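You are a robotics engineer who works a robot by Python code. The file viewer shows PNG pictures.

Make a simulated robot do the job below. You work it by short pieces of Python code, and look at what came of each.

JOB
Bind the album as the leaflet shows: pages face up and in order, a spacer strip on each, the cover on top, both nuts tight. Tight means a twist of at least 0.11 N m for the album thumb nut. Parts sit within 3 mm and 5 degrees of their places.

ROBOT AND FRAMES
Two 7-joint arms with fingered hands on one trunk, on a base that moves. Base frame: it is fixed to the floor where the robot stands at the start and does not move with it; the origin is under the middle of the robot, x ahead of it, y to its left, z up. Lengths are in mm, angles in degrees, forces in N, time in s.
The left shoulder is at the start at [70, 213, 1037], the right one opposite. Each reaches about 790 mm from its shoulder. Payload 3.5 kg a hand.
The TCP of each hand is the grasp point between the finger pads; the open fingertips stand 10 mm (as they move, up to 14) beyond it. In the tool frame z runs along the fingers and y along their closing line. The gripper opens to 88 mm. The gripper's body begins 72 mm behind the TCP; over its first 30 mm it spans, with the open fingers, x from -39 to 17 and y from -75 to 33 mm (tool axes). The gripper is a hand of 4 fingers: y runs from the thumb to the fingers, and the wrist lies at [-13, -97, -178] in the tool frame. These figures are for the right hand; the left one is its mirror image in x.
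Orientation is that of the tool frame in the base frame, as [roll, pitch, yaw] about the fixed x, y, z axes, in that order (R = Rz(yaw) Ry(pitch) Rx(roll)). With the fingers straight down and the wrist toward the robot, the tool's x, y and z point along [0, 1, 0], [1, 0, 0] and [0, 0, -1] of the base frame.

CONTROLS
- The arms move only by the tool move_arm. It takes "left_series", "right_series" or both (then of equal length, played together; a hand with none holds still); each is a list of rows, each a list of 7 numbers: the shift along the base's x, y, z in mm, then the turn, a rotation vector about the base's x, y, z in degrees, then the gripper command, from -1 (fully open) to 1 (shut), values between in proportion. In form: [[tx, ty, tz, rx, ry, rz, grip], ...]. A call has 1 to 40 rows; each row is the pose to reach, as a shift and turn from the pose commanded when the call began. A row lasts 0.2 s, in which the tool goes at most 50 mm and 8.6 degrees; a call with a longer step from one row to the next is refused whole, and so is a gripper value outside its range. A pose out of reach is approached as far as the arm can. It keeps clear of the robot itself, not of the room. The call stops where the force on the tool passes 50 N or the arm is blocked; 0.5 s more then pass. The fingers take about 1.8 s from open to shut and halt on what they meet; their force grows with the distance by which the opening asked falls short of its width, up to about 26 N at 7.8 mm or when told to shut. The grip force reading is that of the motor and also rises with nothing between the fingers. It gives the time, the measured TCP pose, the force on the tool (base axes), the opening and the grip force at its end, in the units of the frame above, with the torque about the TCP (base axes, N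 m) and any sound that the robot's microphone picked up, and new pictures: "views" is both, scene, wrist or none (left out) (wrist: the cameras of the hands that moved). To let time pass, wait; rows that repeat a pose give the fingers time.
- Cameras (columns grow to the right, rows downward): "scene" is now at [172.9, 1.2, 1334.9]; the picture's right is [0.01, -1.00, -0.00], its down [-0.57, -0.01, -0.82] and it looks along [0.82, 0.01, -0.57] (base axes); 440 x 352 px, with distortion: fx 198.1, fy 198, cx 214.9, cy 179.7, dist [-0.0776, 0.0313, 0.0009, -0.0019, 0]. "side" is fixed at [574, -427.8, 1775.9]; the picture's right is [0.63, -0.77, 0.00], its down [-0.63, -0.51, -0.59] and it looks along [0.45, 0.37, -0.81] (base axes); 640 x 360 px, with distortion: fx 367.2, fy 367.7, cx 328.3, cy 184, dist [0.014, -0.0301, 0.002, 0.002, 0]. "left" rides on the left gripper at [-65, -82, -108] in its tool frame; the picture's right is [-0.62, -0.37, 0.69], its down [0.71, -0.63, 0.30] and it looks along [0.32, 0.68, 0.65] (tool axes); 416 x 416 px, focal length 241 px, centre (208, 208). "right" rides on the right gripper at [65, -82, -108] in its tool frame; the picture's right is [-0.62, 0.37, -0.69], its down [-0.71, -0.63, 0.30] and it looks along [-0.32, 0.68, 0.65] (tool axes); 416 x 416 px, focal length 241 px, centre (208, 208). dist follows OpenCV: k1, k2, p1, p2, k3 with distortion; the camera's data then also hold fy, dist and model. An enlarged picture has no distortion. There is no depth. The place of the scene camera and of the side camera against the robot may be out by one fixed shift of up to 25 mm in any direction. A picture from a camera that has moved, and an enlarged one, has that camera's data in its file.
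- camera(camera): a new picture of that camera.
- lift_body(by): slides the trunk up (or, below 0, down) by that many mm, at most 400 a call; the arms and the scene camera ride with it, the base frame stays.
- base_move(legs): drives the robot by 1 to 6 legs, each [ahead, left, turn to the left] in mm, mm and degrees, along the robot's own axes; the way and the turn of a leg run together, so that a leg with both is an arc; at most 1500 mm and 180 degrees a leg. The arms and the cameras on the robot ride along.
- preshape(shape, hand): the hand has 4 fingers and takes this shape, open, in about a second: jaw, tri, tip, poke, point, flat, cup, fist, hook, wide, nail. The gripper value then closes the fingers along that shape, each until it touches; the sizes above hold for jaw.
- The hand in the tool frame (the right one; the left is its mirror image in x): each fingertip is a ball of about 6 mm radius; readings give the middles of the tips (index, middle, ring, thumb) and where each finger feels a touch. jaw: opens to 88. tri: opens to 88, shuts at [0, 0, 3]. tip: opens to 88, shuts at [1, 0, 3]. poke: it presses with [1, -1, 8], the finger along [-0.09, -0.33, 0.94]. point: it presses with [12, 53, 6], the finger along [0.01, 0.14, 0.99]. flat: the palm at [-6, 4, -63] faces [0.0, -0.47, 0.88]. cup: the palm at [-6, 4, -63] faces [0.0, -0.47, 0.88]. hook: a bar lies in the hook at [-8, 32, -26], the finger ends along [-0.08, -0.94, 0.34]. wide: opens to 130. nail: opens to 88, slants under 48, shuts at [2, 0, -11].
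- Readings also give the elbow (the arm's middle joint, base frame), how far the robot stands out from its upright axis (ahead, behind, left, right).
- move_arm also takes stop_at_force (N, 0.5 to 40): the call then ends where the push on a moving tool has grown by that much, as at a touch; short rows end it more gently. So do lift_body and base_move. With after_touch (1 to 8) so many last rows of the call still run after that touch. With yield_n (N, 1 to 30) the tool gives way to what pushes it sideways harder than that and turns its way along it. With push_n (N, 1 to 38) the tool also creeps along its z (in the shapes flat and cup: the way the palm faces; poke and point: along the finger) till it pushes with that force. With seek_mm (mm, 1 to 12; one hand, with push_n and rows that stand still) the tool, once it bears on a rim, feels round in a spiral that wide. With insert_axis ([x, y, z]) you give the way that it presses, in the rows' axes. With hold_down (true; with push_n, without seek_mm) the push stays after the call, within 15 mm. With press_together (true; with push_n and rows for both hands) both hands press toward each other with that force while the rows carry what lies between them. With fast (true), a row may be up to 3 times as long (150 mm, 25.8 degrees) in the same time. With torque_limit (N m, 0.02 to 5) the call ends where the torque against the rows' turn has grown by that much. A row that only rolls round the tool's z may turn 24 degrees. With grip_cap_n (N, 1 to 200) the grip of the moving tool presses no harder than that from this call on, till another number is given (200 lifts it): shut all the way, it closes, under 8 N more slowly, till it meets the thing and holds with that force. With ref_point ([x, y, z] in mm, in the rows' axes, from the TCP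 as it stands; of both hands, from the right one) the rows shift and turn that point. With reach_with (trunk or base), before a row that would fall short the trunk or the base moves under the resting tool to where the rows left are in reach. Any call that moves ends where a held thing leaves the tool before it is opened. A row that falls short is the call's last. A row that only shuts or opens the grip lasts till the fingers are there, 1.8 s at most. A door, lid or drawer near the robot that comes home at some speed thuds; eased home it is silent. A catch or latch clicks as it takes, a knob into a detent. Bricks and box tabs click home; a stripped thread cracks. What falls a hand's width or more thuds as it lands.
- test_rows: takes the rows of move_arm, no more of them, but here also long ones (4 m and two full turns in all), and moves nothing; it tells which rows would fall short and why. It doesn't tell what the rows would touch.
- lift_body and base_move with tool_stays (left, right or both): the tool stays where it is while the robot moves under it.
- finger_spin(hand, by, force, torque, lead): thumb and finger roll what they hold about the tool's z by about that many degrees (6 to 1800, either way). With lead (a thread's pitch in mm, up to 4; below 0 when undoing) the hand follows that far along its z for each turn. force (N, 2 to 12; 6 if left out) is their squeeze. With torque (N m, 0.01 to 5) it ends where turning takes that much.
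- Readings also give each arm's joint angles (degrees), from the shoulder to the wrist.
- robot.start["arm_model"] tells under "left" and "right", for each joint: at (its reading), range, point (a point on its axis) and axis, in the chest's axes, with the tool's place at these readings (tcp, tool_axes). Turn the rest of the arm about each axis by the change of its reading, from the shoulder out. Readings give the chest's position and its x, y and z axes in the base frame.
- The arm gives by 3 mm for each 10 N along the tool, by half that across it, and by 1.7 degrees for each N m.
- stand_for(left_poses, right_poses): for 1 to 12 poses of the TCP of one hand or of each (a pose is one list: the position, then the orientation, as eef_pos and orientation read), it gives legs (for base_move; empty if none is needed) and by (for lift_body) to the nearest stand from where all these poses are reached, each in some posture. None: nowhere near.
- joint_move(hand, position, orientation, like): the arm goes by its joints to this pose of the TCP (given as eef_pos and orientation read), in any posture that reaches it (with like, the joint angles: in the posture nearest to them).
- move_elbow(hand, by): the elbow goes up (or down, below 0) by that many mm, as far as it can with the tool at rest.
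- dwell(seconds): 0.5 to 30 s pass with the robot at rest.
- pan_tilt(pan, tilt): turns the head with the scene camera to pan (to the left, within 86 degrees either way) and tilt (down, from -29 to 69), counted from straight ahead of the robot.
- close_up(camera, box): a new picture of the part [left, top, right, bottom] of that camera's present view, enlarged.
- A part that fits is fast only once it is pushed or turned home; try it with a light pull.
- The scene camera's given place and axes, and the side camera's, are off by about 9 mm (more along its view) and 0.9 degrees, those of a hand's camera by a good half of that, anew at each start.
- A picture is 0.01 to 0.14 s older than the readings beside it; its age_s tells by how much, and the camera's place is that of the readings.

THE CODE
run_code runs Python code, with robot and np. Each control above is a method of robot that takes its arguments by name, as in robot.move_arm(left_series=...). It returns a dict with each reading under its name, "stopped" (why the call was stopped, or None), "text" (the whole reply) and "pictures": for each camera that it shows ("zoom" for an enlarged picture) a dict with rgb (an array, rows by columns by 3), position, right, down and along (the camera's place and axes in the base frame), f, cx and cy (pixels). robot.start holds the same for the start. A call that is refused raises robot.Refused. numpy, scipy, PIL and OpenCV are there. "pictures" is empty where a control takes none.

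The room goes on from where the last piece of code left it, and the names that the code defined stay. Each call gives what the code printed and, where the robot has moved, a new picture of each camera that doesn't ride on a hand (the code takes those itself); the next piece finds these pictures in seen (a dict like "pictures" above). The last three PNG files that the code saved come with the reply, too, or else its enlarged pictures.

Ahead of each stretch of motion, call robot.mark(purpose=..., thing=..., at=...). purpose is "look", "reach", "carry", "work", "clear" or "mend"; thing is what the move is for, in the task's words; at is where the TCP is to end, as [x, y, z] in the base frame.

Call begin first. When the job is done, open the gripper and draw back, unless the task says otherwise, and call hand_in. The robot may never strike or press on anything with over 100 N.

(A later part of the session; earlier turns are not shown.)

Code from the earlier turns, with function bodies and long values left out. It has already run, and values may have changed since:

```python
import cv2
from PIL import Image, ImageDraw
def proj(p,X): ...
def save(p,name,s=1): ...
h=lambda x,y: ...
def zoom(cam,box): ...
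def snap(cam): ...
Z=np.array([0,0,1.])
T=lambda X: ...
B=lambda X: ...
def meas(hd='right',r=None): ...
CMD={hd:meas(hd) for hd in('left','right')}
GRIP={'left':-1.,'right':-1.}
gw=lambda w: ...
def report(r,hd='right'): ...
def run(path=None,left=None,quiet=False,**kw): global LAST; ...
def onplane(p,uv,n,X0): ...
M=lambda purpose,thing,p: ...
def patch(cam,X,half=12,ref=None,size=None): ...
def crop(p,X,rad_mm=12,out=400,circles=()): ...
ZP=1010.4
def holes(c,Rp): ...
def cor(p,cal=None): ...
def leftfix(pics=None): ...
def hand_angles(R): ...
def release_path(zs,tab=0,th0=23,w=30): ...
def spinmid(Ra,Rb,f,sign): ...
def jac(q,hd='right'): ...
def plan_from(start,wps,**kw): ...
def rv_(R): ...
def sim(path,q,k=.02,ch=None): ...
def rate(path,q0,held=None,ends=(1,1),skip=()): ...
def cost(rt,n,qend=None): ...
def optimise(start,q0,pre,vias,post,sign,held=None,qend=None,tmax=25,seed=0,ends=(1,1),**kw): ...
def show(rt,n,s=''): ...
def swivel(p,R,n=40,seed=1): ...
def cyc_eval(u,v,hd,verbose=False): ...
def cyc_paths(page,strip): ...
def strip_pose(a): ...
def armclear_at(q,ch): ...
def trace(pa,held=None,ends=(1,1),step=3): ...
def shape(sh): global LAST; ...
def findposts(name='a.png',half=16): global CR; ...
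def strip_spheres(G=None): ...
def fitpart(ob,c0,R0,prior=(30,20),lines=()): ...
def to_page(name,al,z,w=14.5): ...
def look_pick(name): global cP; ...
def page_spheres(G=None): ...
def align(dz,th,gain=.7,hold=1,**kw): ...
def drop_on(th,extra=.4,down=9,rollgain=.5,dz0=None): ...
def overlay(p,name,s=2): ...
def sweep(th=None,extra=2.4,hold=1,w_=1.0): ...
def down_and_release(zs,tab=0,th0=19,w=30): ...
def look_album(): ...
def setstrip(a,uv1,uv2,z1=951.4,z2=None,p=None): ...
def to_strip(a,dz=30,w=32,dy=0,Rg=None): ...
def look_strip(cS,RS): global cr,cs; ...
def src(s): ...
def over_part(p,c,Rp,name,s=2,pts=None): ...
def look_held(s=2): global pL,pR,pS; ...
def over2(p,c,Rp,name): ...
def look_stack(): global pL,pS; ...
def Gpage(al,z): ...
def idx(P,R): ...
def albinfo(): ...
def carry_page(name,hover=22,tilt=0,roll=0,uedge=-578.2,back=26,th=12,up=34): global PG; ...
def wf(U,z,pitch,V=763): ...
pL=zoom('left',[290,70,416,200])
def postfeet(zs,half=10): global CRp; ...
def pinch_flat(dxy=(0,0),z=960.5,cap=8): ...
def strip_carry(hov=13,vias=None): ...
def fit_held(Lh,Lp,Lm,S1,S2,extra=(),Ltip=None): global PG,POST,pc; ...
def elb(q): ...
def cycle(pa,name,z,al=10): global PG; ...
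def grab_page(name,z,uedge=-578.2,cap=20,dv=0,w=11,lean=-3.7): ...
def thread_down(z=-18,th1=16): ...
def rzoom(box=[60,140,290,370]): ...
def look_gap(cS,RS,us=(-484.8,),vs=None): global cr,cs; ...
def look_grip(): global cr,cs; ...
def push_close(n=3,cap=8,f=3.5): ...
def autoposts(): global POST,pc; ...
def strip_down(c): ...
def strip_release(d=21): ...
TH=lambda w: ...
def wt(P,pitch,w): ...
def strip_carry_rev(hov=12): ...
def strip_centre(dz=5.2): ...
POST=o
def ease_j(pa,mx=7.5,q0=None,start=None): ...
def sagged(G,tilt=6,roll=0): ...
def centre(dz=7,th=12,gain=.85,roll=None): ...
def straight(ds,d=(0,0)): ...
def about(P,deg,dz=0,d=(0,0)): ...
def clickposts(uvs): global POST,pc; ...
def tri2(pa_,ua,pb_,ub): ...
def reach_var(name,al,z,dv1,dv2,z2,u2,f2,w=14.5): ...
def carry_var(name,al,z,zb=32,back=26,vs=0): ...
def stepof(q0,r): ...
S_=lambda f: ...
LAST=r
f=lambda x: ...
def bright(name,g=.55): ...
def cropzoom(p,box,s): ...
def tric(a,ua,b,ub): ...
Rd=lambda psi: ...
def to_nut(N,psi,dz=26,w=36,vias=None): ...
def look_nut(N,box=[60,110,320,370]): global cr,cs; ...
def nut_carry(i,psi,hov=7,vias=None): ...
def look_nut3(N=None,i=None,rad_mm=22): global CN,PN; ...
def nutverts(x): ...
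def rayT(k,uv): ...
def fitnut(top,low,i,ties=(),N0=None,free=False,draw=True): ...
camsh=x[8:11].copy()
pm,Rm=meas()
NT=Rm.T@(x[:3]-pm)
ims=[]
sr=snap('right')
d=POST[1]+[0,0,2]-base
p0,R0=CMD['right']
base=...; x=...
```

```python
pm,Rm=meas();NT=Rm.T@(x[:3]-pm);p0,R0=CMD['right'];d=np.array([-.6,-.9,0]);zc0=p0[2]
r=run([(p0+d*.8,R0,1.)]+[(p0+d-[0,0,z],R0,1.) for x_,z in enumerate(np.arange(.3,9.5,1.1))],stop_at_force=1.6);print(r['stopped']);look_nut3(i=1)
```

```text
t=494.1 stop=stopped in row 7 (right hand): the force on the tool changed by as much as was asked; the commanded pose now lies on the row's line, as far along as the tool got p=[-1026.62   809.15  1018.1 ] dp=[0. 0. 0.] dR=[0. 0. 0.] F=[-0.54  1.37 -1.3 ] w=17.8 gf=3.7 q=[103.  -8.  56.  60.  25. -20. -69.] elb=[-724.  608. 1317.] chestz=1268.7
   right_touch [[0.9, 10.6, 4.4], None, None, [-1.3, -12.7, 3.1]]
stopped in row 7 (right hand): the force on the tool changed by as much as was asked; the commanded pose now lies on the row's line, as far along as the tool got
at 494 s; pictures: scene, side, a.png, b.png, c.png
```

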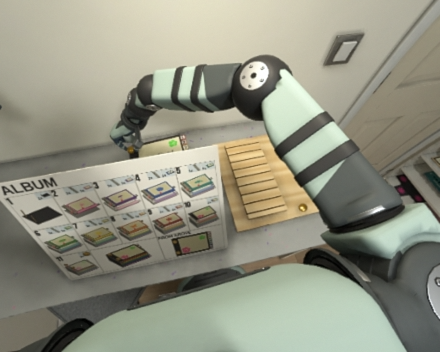

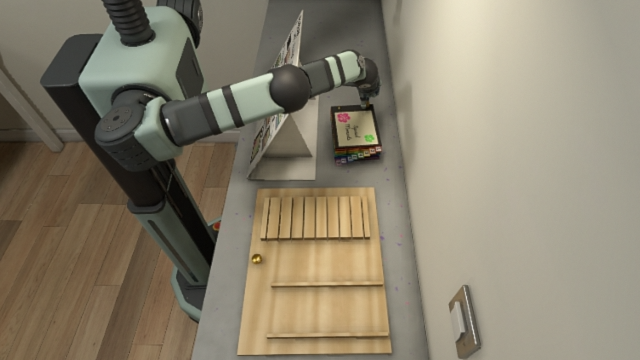

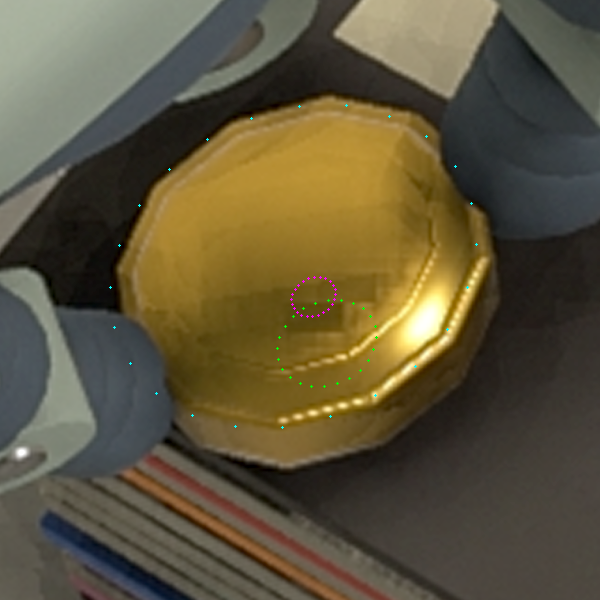

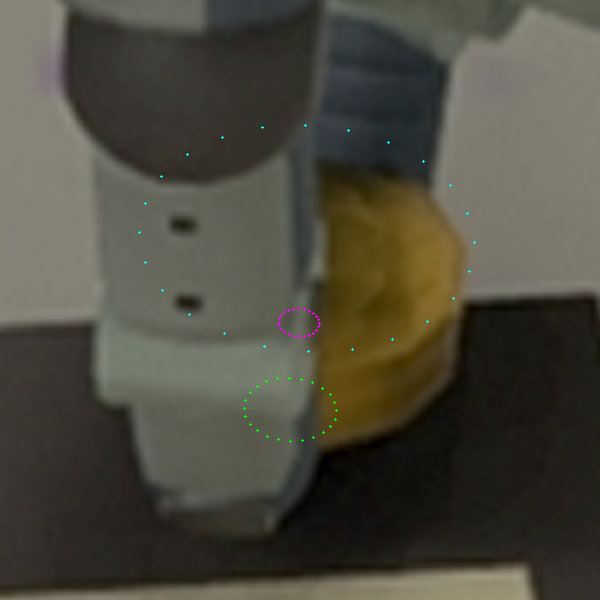

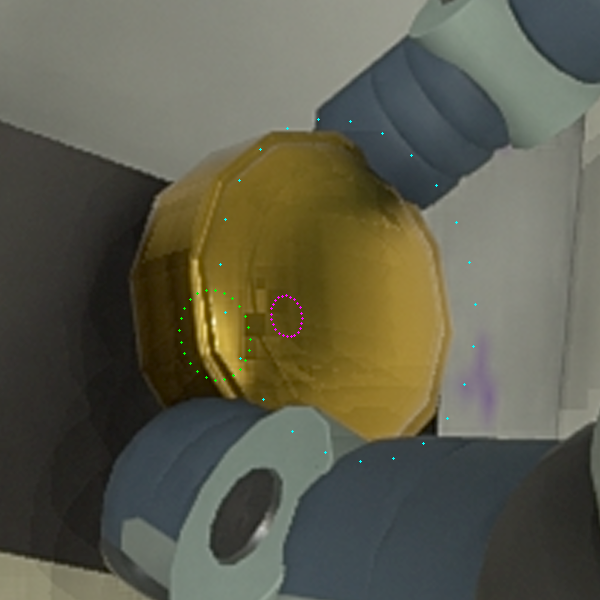

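```python
x,base,n=fitnut({0:[(117,274),(152,184),(231,118),(331,96),(490,258),(453,343),(375,402),(279,426)],1:[(467,262),(447,207)],2:[(272,133),(219,178),(194,259),(200,348),(453,329),(441,254),(342,133)]},
 {0:[(499,294),(463,381),(386,443),(290,467),(198,445)],1:[(452,380),(400,428)],2:[(160,196),(131,279),(140,364)]},1);print(LAST['right_ft_torque'],[k for k in LAST if 'sound' in k],LAST['text'][-300:])
```

```text
rms 0.34 top-post [0.09 0.22 5.41] base-post [ 0.11  0.09 -3.89] axis lean U,V deg [-0.1  0.8] phase 5.7 R,h [12.57  6.52] cam shift [0.4 0.6 0.3]
[0.0, 0.01, 0.02] [] , 362.6, 1268.7]
chest axes: [[0.6687, -0.7435, -0.0036], [0.7435, 0.6687, -0.0017], [0.0037, -0.0015, 1.0]]
head pan, tilt: [-15.0, 61.9]
stopped in row 7 (right hand): the force on the tool changed by as much as was asked; the commanded pose now lies on the row's line, as far along as the tool got
at 494 s; pictures: a.png, b.png, c.png
```

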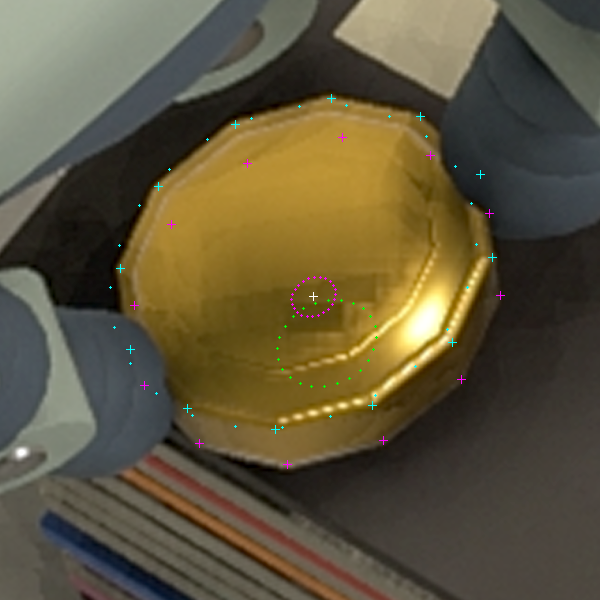

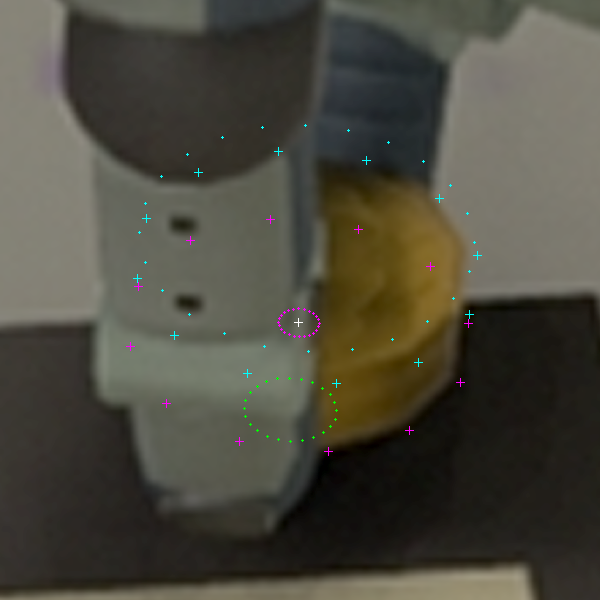

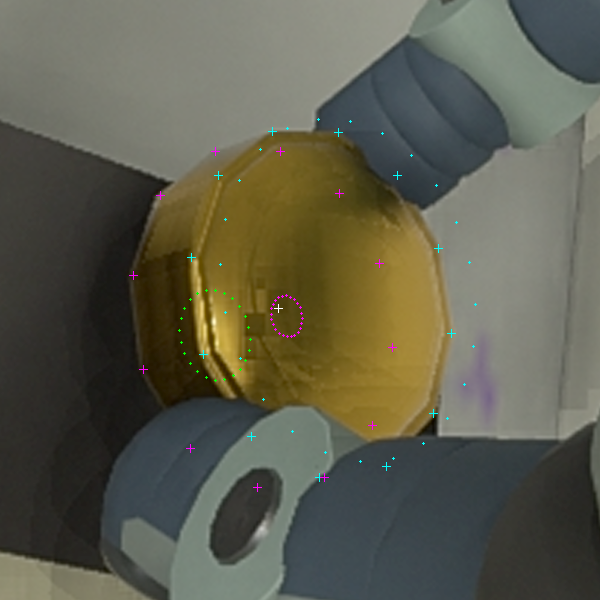

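```python
def spin(by,**kw):
    global LAST
    r=robot.finger_spin(hand='right',by=by,**kw);LAST=r;CMD['right']=meas();GRIP['right']=gw(r['right_gripper_width']);report(r,'right')
    print([l for l in r['text'].split('\n') if not l.startswith(('left','right_e','right_o','right_w','right_j','chest','head','stands','robot x','trunk','right joints'))]);return r
ztop0=x[2];M('work','thumb nut',np.r_[POST[1,:2],1013.5]);r=spin(360,force=6,torque=.05,lead=2);look_nut3(N=np.r_[POST[1,:2],ztop0-1.5],i=1)
```

```text
t=514.6 stop=None p=[-1026.78   810.2   1016.4 ] dp=[0. 0. 0.] dR=[0. 0. 0.] F=[-0.53 -0.47  1.  ] w=23.6 gf=0.1 q=[103.  -8.  56.  60.  24. -20. -69.] elb=[-725.  612. 1314.] chestz=1268.8
['time: 514.6', 'right_ft_torque: [0.01, 0.03, 0.02]', 'right_gripper_width: 23.6', 'right_finger_force: 0.1', 'right_shape: tip', 'right_fingertips: [[6.6, 17.9, 4.3], [-7.5, -2.0, -40.2], [-20.9, -4.4, -46.7], [-6.2, -20.5, 4.0]]', 'fingers rolled: 360.0', 'strokes: 10']
at 515 s; pictures: scene, side, a.png, b.png, c.png
```

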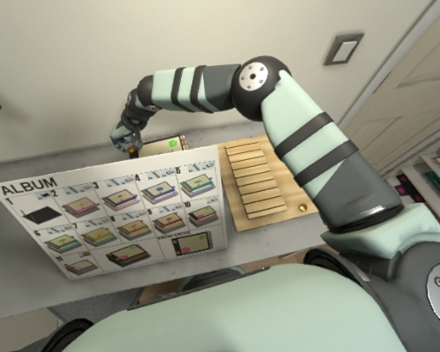

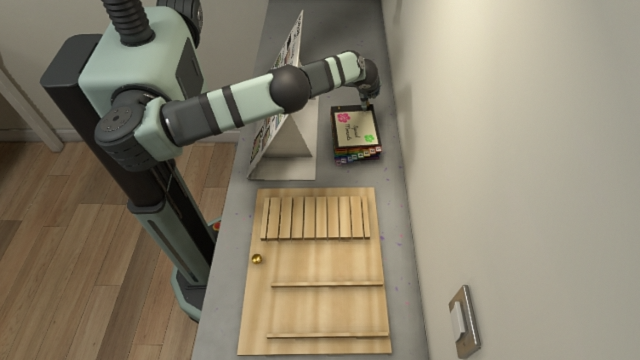

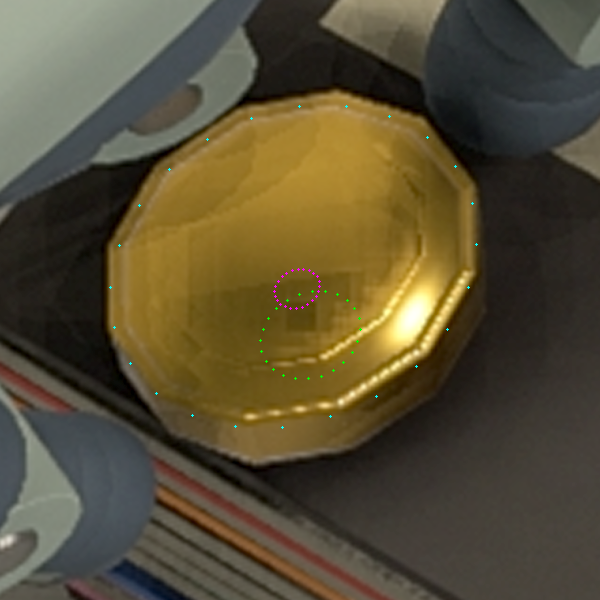

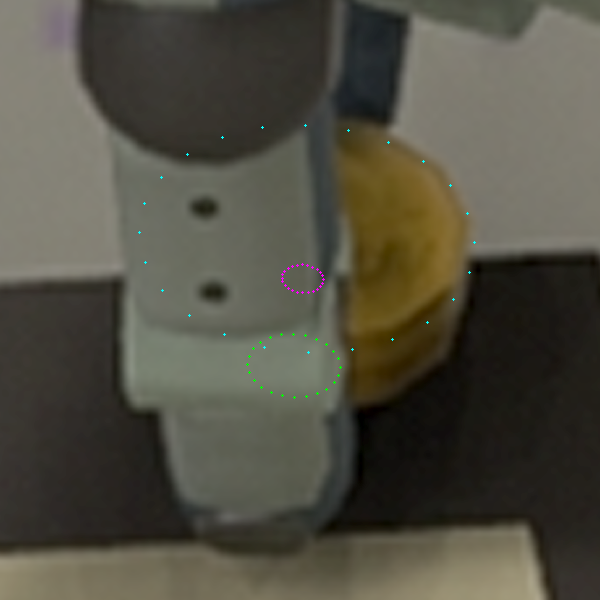

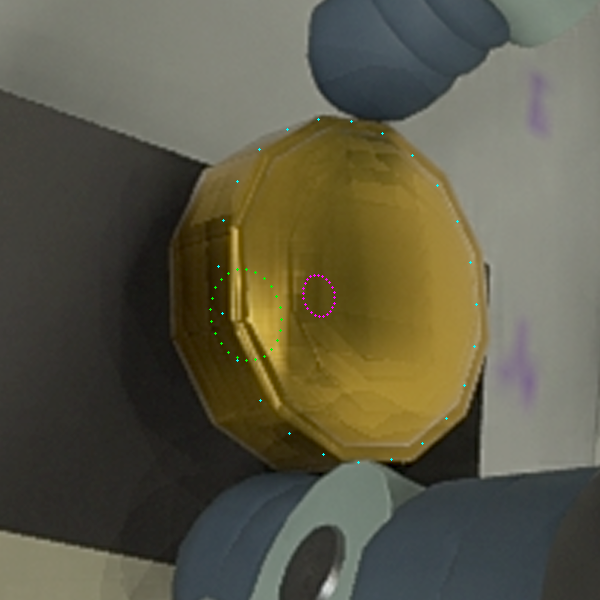

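```python
x,base,n=fitnut({0:[(107,250),(150,166),(236,108),(336,90),(423,120),(475,188),(475,271),(430,352),(345,407),(245,422),(158,395),(108,331)],1:[(468,228),(443,165),(392,128)],2:[(322,116),(265,148),(231,222),(234,319),(274,407),(333,459),(412,461),(463,415),(489,335),(482,245),(446,166),(389,120)]},
 {0:[(484,312),(440,391),(357,446),(257,463),(171,434)],1:[(445,362),(385,400)],2:[(203,171),(170,245),(172,338),(210,422),(272,467)]},1,N0=np.r_[POST[1,:2],ztop0-1.5])
def frontpost():
    p=patch('left',POST[0]);p['fix']=leftfix();X=POST[0];im,back=crop(p,X,8,400);I=im.astype(np.float32);I=I[...,0]+I[...,1]
    I=cv2.GaussianBlur(I,(0,0),3);m=(I>I.max()*.88).astype(np.uint8);n_,lab,st,ce=cv2.connectedComponentsWithStats(m);k=1+np.argmax(st[1:,4]);o=onplane(*back(*ce[k]),Z,[0,0,ZP]);print(' front post moved',(o-POST[0]).round(2),'area',st[k,4]);return o
frontpost();print(x[2]-ztop0)
```

```text
rms 0.29 top-post [ 0.11 -0.06  5.  ] base-post [-0.06 -0.22 -4.3 ] axis lean U,V deg [1. 1.] phase 0.2 R,h [12.58  6.54] cam shift [ 0.1 -0.1 -0. ]
 front post moved [0.11 0.1  0.  ] area 4381
-0.41164950771383246
at 515 s; pictures: a.png, b.png, c.png
```

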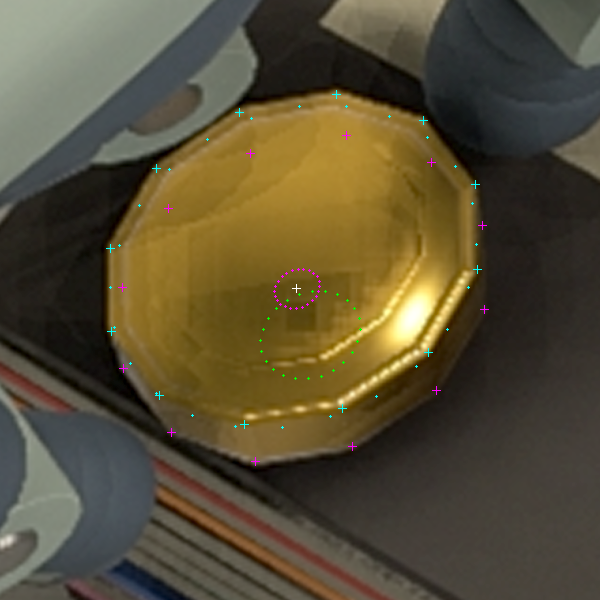

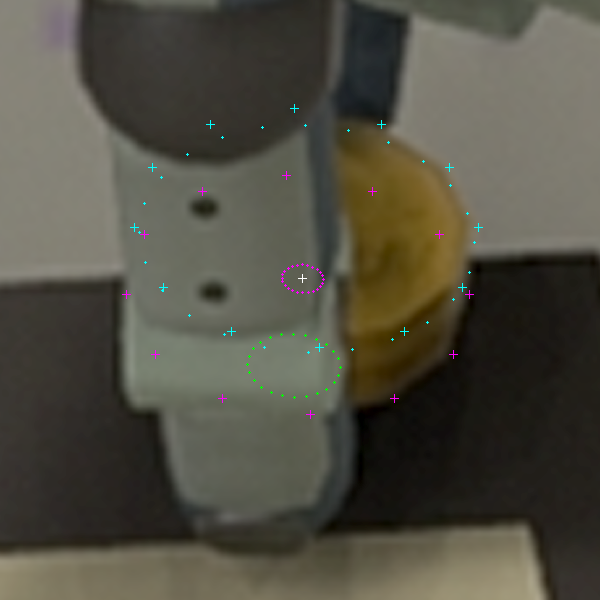

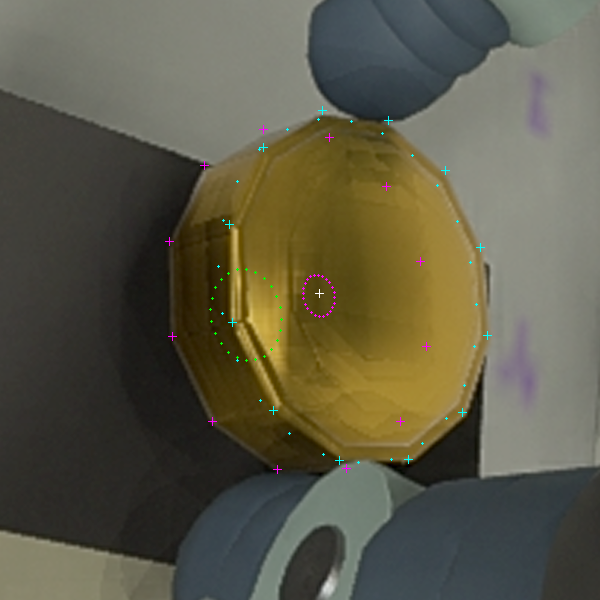

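```python
ztop1=x[2];r=spin(720,force=6,torque=.05,lead=.5);look_nut3(N=np.r_[POST[1,:2],ztop1-1.2],i=1);frontpost()
```

```text
t=554.9 stop=it turns too hard, or the strokes slip, at about 0.03 N m p=[-1025.54   809.81  1014.8 ] dp=[0. 0. 0.] dR=[0. 0. 0.] F=[-0.65  0.16 -0.2 ] w=24.8 gf=0.1 q=[103.  -8.  56.  60.  24. -20. -69.] elb=[-725.  612. 1314.] chestz=1267.2
   left_mean force [-0.19, -0.03, 0.1]
   right_mean force [-0.96, -0.36, -0.2]
['time: 554.9', 'right_mean force: [-0.96, -0.36, -0.2]', 'right_ft_torque: [-0.02, -0.02, 0.02]', 'right_gripper_width: 24.8', 'right_finger_force: 0.1', 'right_shape: tip', 'right_fingertips: [[4.4, 18.8, 3.7], [-6.5, -2.2, -43.5], [-21.3, -6.1, -48.7], [-3.9, -19.5, 2.4]]', 'fingers rolled: 712.0', 'strokes: 19', 'stopped: it turns too hard, or the strokes slip, at about 0.03 N m']
 front post moved [-9.71 -0.45  0.  ] area 361
at 555 s; pictures: scene, side, a.png, b.png, c.png
```

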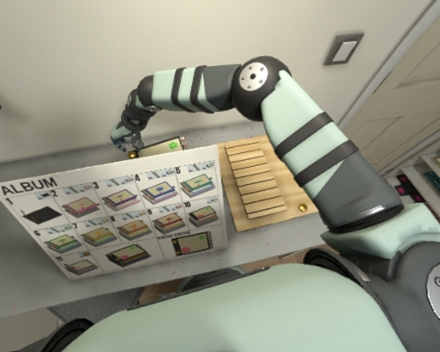

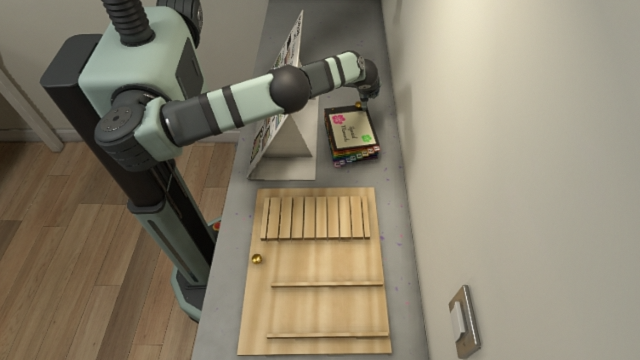

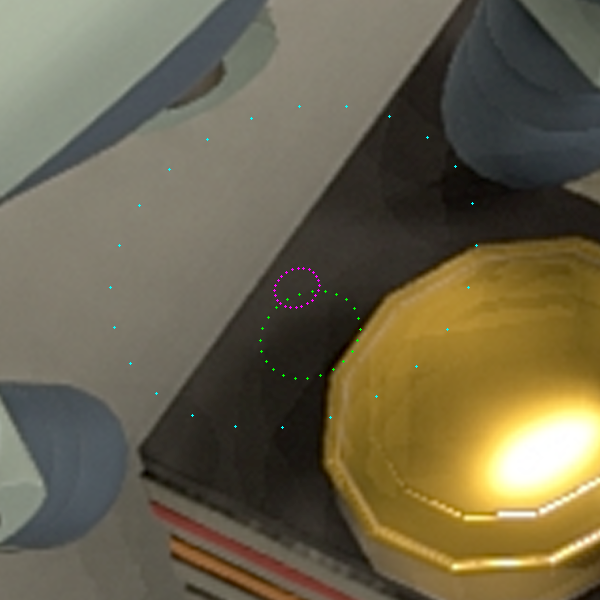

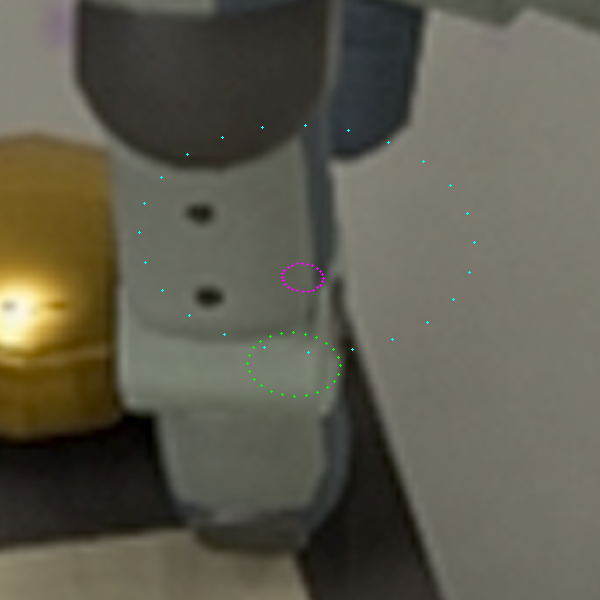

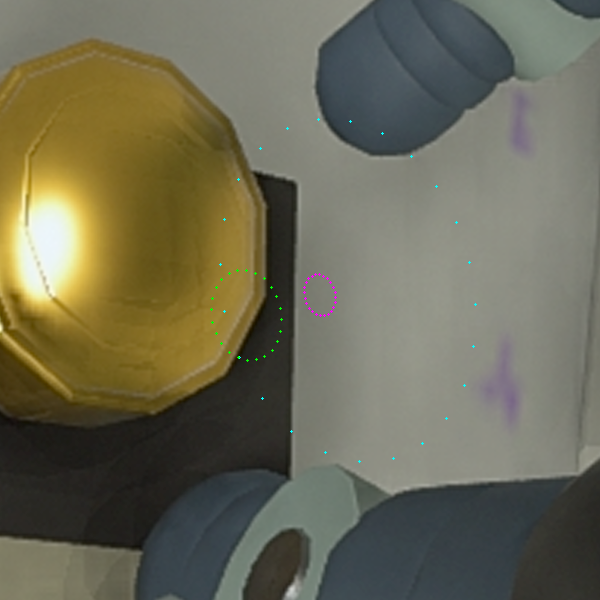

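```python
look_stack();pT=patch('side',[-950,760,980]);save(pT,'b.png',2);pF=zoom('left',[250,0,416,200]);pF['fix']=leftfix();save(pF,'c.png',2);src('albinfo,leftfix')
```

```text
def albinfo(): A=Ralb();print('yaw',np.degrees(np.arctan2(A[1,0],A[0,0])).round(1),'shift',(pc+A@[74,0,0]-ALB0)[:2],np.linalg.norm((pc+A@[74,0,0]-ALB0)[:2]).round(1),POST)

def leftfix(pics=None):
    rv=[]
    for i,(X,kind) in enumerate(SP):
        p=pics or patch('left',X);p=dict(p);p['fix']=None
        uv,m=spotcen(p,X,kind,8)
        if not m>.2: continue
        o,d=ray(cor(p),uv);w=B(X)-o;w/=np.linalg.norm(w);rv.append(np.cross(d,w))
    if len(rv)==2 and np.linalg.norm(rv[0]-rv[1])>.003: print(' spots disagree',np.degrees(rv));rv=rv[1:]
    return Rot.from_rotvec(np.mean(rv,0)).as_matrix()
at 555 s; pictures: a.png, b.png, c.png
```

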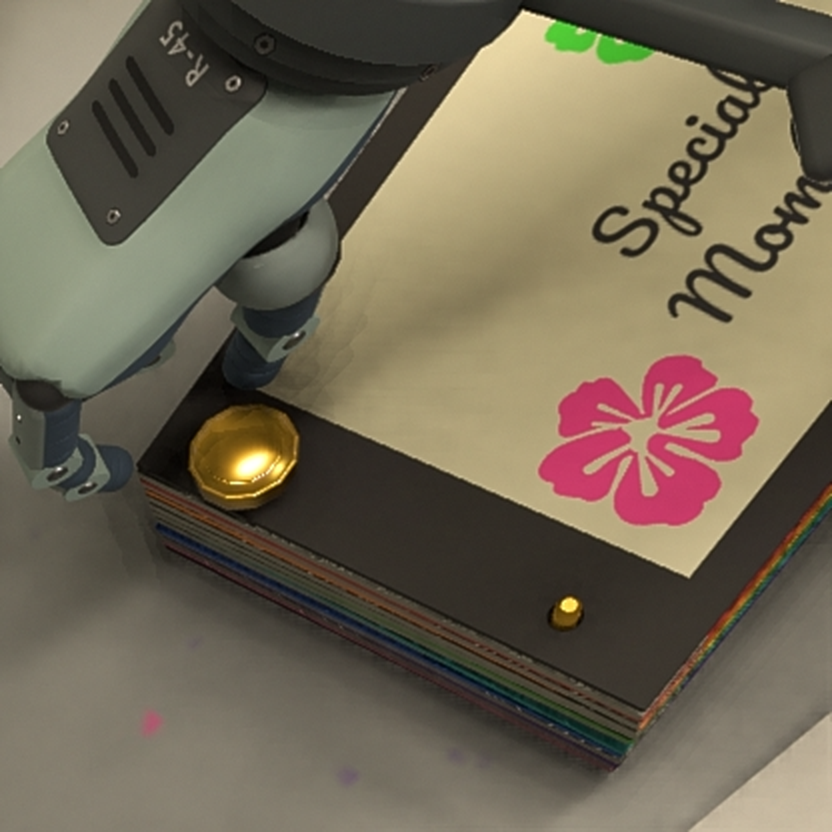

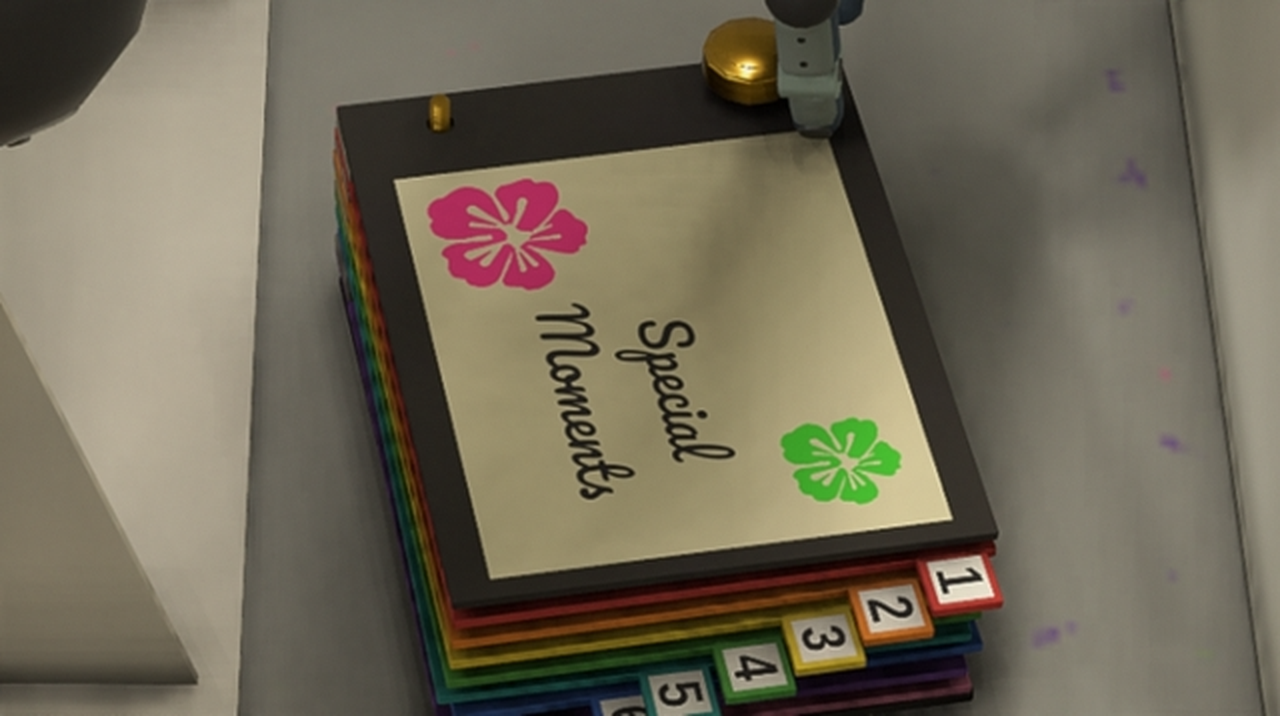

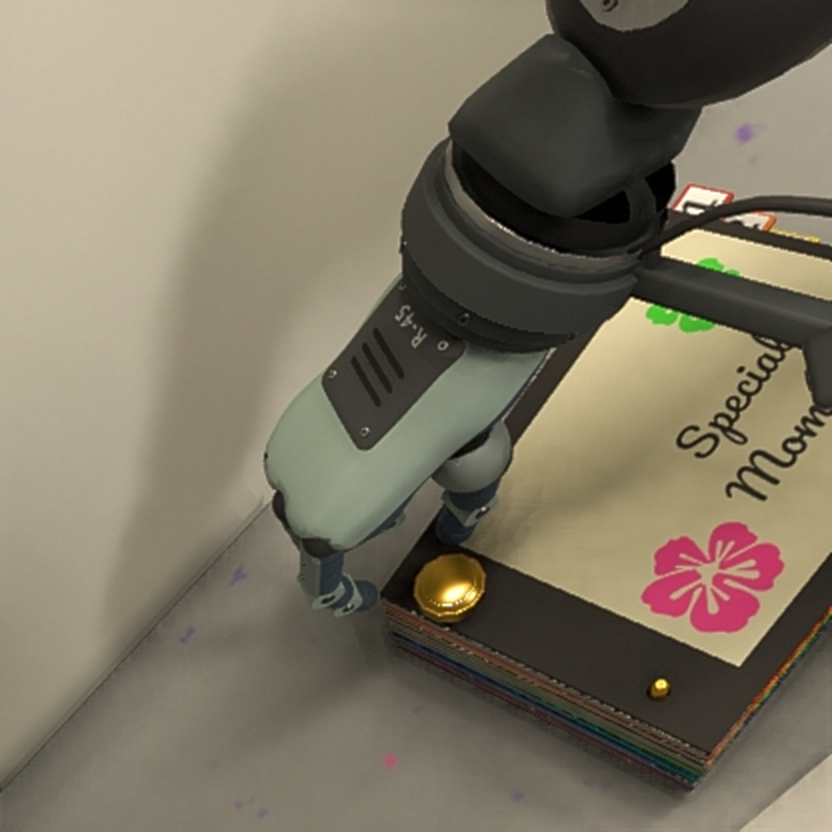

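```python
f=onplane(pL,h(569,604),Z,[0,0,ZP]);nn=onplane(pL,h(244,450),Z,[0,0,1015]);print(f,nn,np.linalg.norm((f-nn)[:2]))
OLDPOST=POST.copy();POST=np.array([f,np.r_[nn[:2],ZP]]);POST[0]=frontpost();pc=POST.mean(0);albinfo()
look_nut3(N=np.r_[POST[1,:2],1015.],i=1)
```

```text
[-1011.04   711.24  1010.4 ] [-1024.13   790.26  1015.  ] 80.09535799128065
 front post moved [-0.18 -0.21  0.  ] area 4481
yaw 9.2 shift [-28.52 -12.31] 31.1 [[-1011.23   711.03  1010.4 ]
 [-1024.13   790.26  1010.4 ]]
at 555 s; pictures: a.png, b.png, c.png
```

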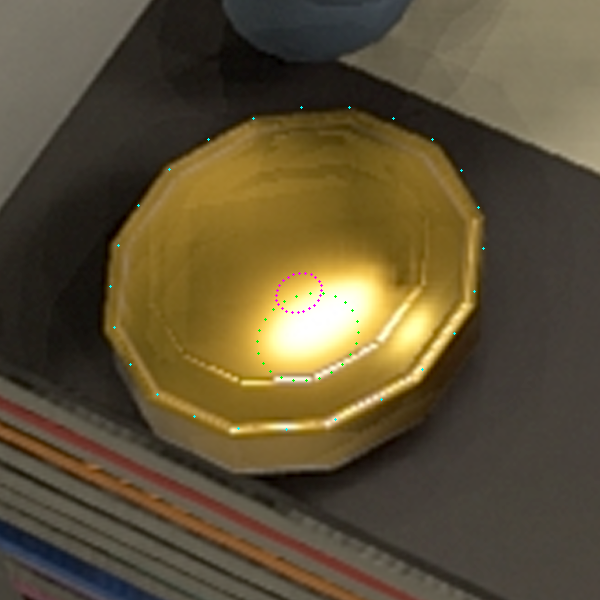

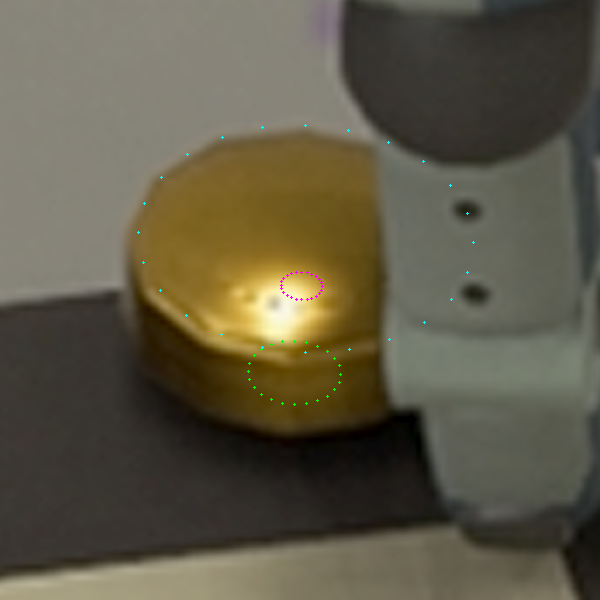

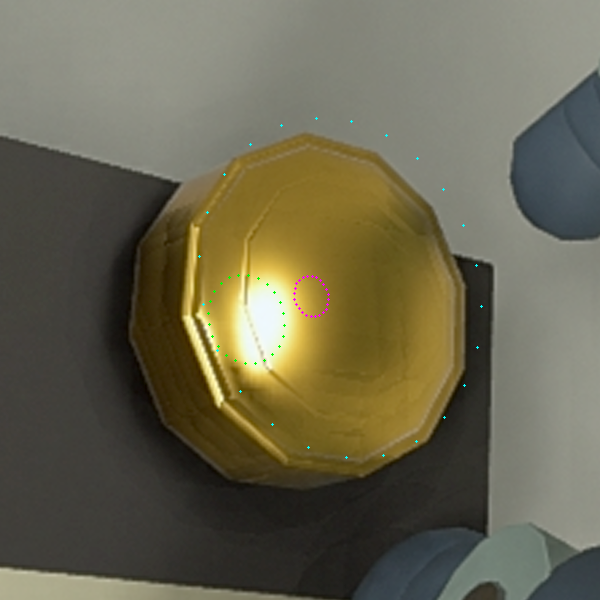

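```python
x,base,n=fitnut({0:[(111,245),(167,165),(258,112),(358,108),(440,141),(485,218),(478,305),(420,381),(328,428),(232,437),(149,405),(104,330)],1:[(128,262),(150,190),(205,145),(300,130),(208,338),(287,362)],2:[(305,132),(237,157),(191,224),(184,318),(217,406),(285,467),(361,478),(428,442),(464,372),(466,284),(435,206),(378,153)]},
 {0:[(425,425),(333,469),(238,473),(159,441)],1:[(208,420),(288,438),(150,372)],2:[(138,246),(131,335),(162,418),(225,476),(305,489)]},1,N0=np.r_[POST[1,:2],1015.]);print(x[2]-ztop1)
POST[1,:2]=x[:2];pc=POST.mean(0);print(np.linalg.norm(POST[1]-POST[0]));albinfo()
print(meas('left'),LAST['left_joint angles'],T(LAST['left_elbow']));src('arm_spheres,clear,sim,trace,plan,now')
```

```text
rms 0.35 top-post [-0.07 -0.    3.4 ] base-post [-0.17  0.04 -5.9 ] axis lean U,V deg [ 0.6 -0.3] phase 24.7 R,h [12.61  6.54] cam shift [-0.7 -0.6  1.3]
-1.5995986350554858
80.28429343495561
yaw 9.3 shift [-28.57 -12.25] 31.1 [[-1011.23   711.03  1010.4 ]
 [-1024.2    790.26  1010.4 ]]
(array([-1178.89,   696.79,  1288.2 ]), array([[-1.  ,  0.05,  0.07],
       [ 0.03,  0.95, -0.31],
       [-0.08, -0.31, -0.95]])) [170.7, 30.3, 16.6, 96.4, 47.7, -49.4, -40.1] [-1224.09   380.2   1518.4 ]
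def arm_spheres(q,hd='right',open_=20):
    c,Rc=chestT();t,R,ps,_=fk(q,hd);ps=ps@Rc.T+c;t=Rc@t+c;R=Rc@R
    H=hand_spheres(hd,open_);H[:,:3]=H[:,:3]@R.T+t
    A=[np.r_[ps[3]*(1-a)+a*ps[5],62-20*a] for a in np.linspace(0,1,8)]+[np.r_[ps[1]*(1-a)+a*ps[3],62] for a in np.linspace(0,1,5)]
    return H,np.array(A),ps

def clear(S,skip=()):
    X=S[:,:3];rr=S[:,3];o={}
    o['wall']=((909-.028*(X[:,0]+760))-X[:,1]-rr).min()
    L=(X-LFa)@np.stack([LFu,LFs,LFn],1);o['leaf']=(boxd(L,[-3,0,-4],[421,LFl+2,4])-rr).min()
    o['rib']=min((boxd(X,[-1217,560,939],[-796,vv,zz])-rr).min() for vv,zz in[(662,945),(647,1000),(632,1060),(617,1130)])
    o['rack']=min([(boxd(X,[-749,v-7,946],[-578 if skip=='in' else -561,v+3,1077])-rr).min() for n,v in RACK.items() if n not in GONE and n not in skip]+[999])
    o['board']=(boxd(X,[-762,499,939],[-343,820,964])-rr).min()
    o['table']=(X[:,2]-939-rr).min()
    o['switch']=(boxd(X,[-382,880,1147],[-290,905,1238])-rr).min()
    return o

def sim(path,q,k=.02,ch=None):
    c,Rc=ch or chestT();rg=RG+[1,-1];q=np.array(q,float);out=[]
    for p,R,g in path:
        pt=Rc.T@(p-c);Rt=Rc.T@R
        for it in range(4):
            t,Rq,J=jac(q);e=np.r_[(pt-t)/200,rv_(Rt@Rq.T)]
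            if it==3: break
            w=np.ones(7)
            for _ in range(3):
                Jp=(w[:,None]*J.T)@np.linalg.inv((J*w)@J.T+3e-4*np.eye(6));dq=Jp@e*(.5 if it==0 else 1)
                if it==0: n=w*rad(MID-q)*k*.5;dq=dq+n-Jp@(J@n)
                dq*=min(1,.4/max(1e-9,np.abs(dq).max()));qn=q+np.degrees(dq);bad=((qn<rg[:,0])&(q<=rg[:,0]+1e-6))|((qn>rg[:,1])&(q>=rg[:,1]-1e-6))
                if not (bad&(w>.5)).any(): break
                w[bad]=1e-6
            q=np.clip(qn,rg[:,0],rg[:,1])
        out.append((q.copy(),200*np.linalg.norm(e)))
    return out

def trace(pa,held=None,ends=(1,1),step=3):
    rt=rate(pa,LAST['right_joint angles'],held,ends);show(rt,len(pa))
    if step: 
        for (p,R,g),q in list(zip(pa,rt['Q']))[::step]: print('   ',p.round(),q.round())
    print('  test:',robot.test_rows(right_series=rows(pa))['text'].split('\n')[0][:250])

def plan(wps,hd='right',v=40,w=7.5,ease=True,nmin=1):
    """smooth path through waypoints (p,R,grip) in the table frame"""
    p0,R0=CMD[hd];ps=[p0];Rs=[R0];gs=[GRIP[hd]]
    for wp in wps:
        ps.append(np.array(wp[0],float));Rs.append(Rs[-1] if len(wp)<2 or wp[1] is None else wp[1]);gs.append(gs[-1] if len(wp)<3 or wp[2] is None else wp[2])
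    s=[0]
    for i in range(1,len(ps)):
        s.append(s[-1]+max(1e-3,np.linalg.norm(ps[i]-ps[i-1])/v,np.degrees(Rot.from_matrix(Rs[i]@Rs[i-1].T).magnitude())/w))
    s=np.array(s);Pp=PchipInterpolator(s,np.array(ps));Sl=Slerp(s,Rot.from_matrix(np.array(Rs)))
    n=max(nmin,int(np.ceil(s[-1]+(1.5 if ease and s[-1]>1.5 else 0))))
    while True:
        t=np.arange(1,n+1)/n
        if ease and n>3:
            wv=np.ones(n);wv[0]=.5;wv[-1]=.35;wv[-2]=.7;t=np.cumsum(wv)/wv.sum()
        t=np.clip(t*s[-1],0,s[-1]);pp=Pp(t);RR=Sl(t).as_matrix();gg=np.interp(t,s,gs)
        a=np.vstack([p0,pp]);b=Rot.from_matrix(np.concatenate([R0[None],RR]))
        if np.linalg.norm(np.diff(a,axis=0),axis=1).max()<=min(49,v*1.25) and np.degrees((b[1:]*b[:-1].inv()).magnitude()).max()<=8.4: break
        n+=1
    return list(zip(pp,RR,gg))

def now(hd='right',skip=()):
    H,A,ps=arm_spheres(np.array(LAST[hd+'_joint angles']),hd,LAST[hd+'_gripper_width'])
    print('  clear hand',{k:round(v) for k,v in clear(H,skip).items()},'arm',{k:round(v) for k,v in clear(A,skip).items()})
at 555 s; pictures: a.png, b.png, c.png
```

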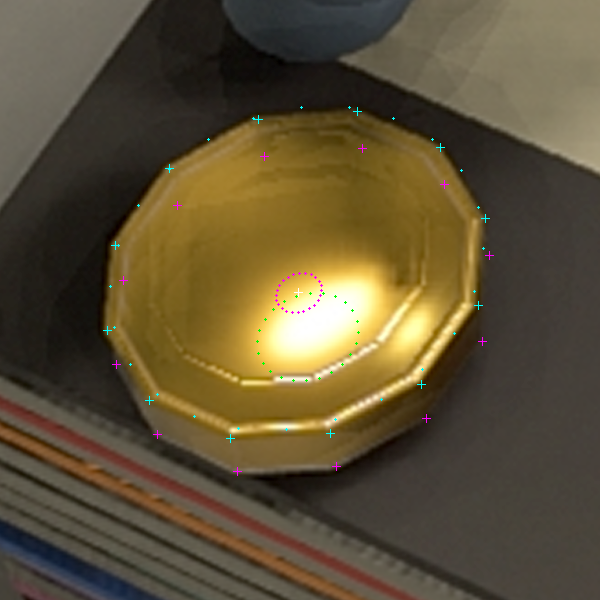

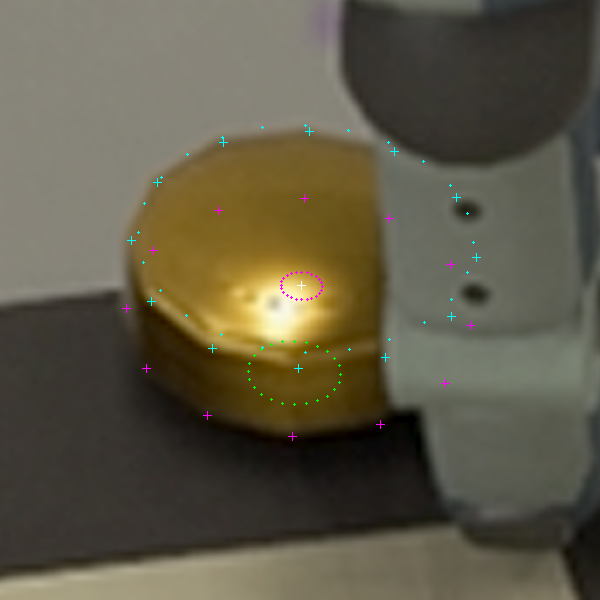

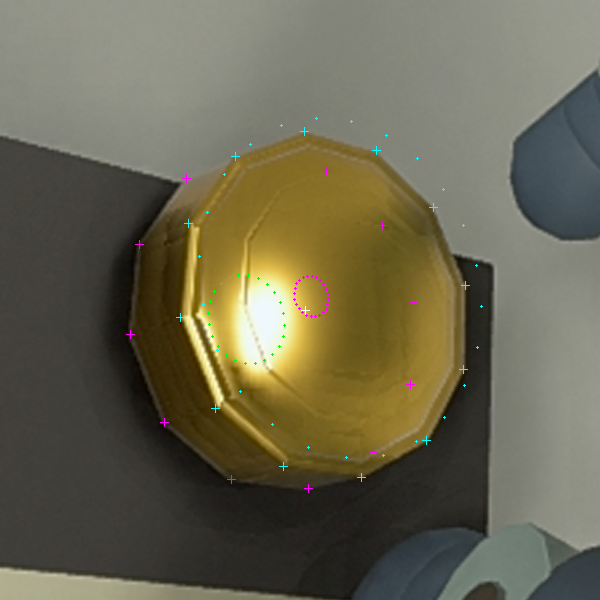

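```python
print(tri2(pL,(691,577),pT,(395,180)),tri2(pL,(646,707),pT,(337,107)),tri2(pL,(565,616),pT,(440,122)),tri2(pL,(569,604),pT,(440,98)))
# nut A lying on the board, for its height
sc=snap('scene');NAe=np.array([-552,520.8,958.])
PN=[patch('scene',NAe,ref=sc),patch('side',NAe)];CNa=[crop(p,NAe-[0,0,4],20,600) for p in PN]
Image.fromarray(np.hstack([c[0] for c in CNa])).save('a.png')
pn=patch('scene',x[:3],ref=sc);Image.fromarray(crop(pn,x[:3]-[0,0,6],24,600)[0]).save('b.png');bright('b.png',.7)
```

```text
(array([-990.4,  698.9, 1002.8]), array([0.2, 0.2])) (array([-1017.6,   684.9,  1002.5]), array([0.2, 0.2])) (array([-1011.4,   710.9,  1002.7]), array([0.2, 0.2])) (array([-1011.2,   710.9,  1011. ]), array([0.2, 0.2]))
at 555 s; pictures: a.png, b.png
```

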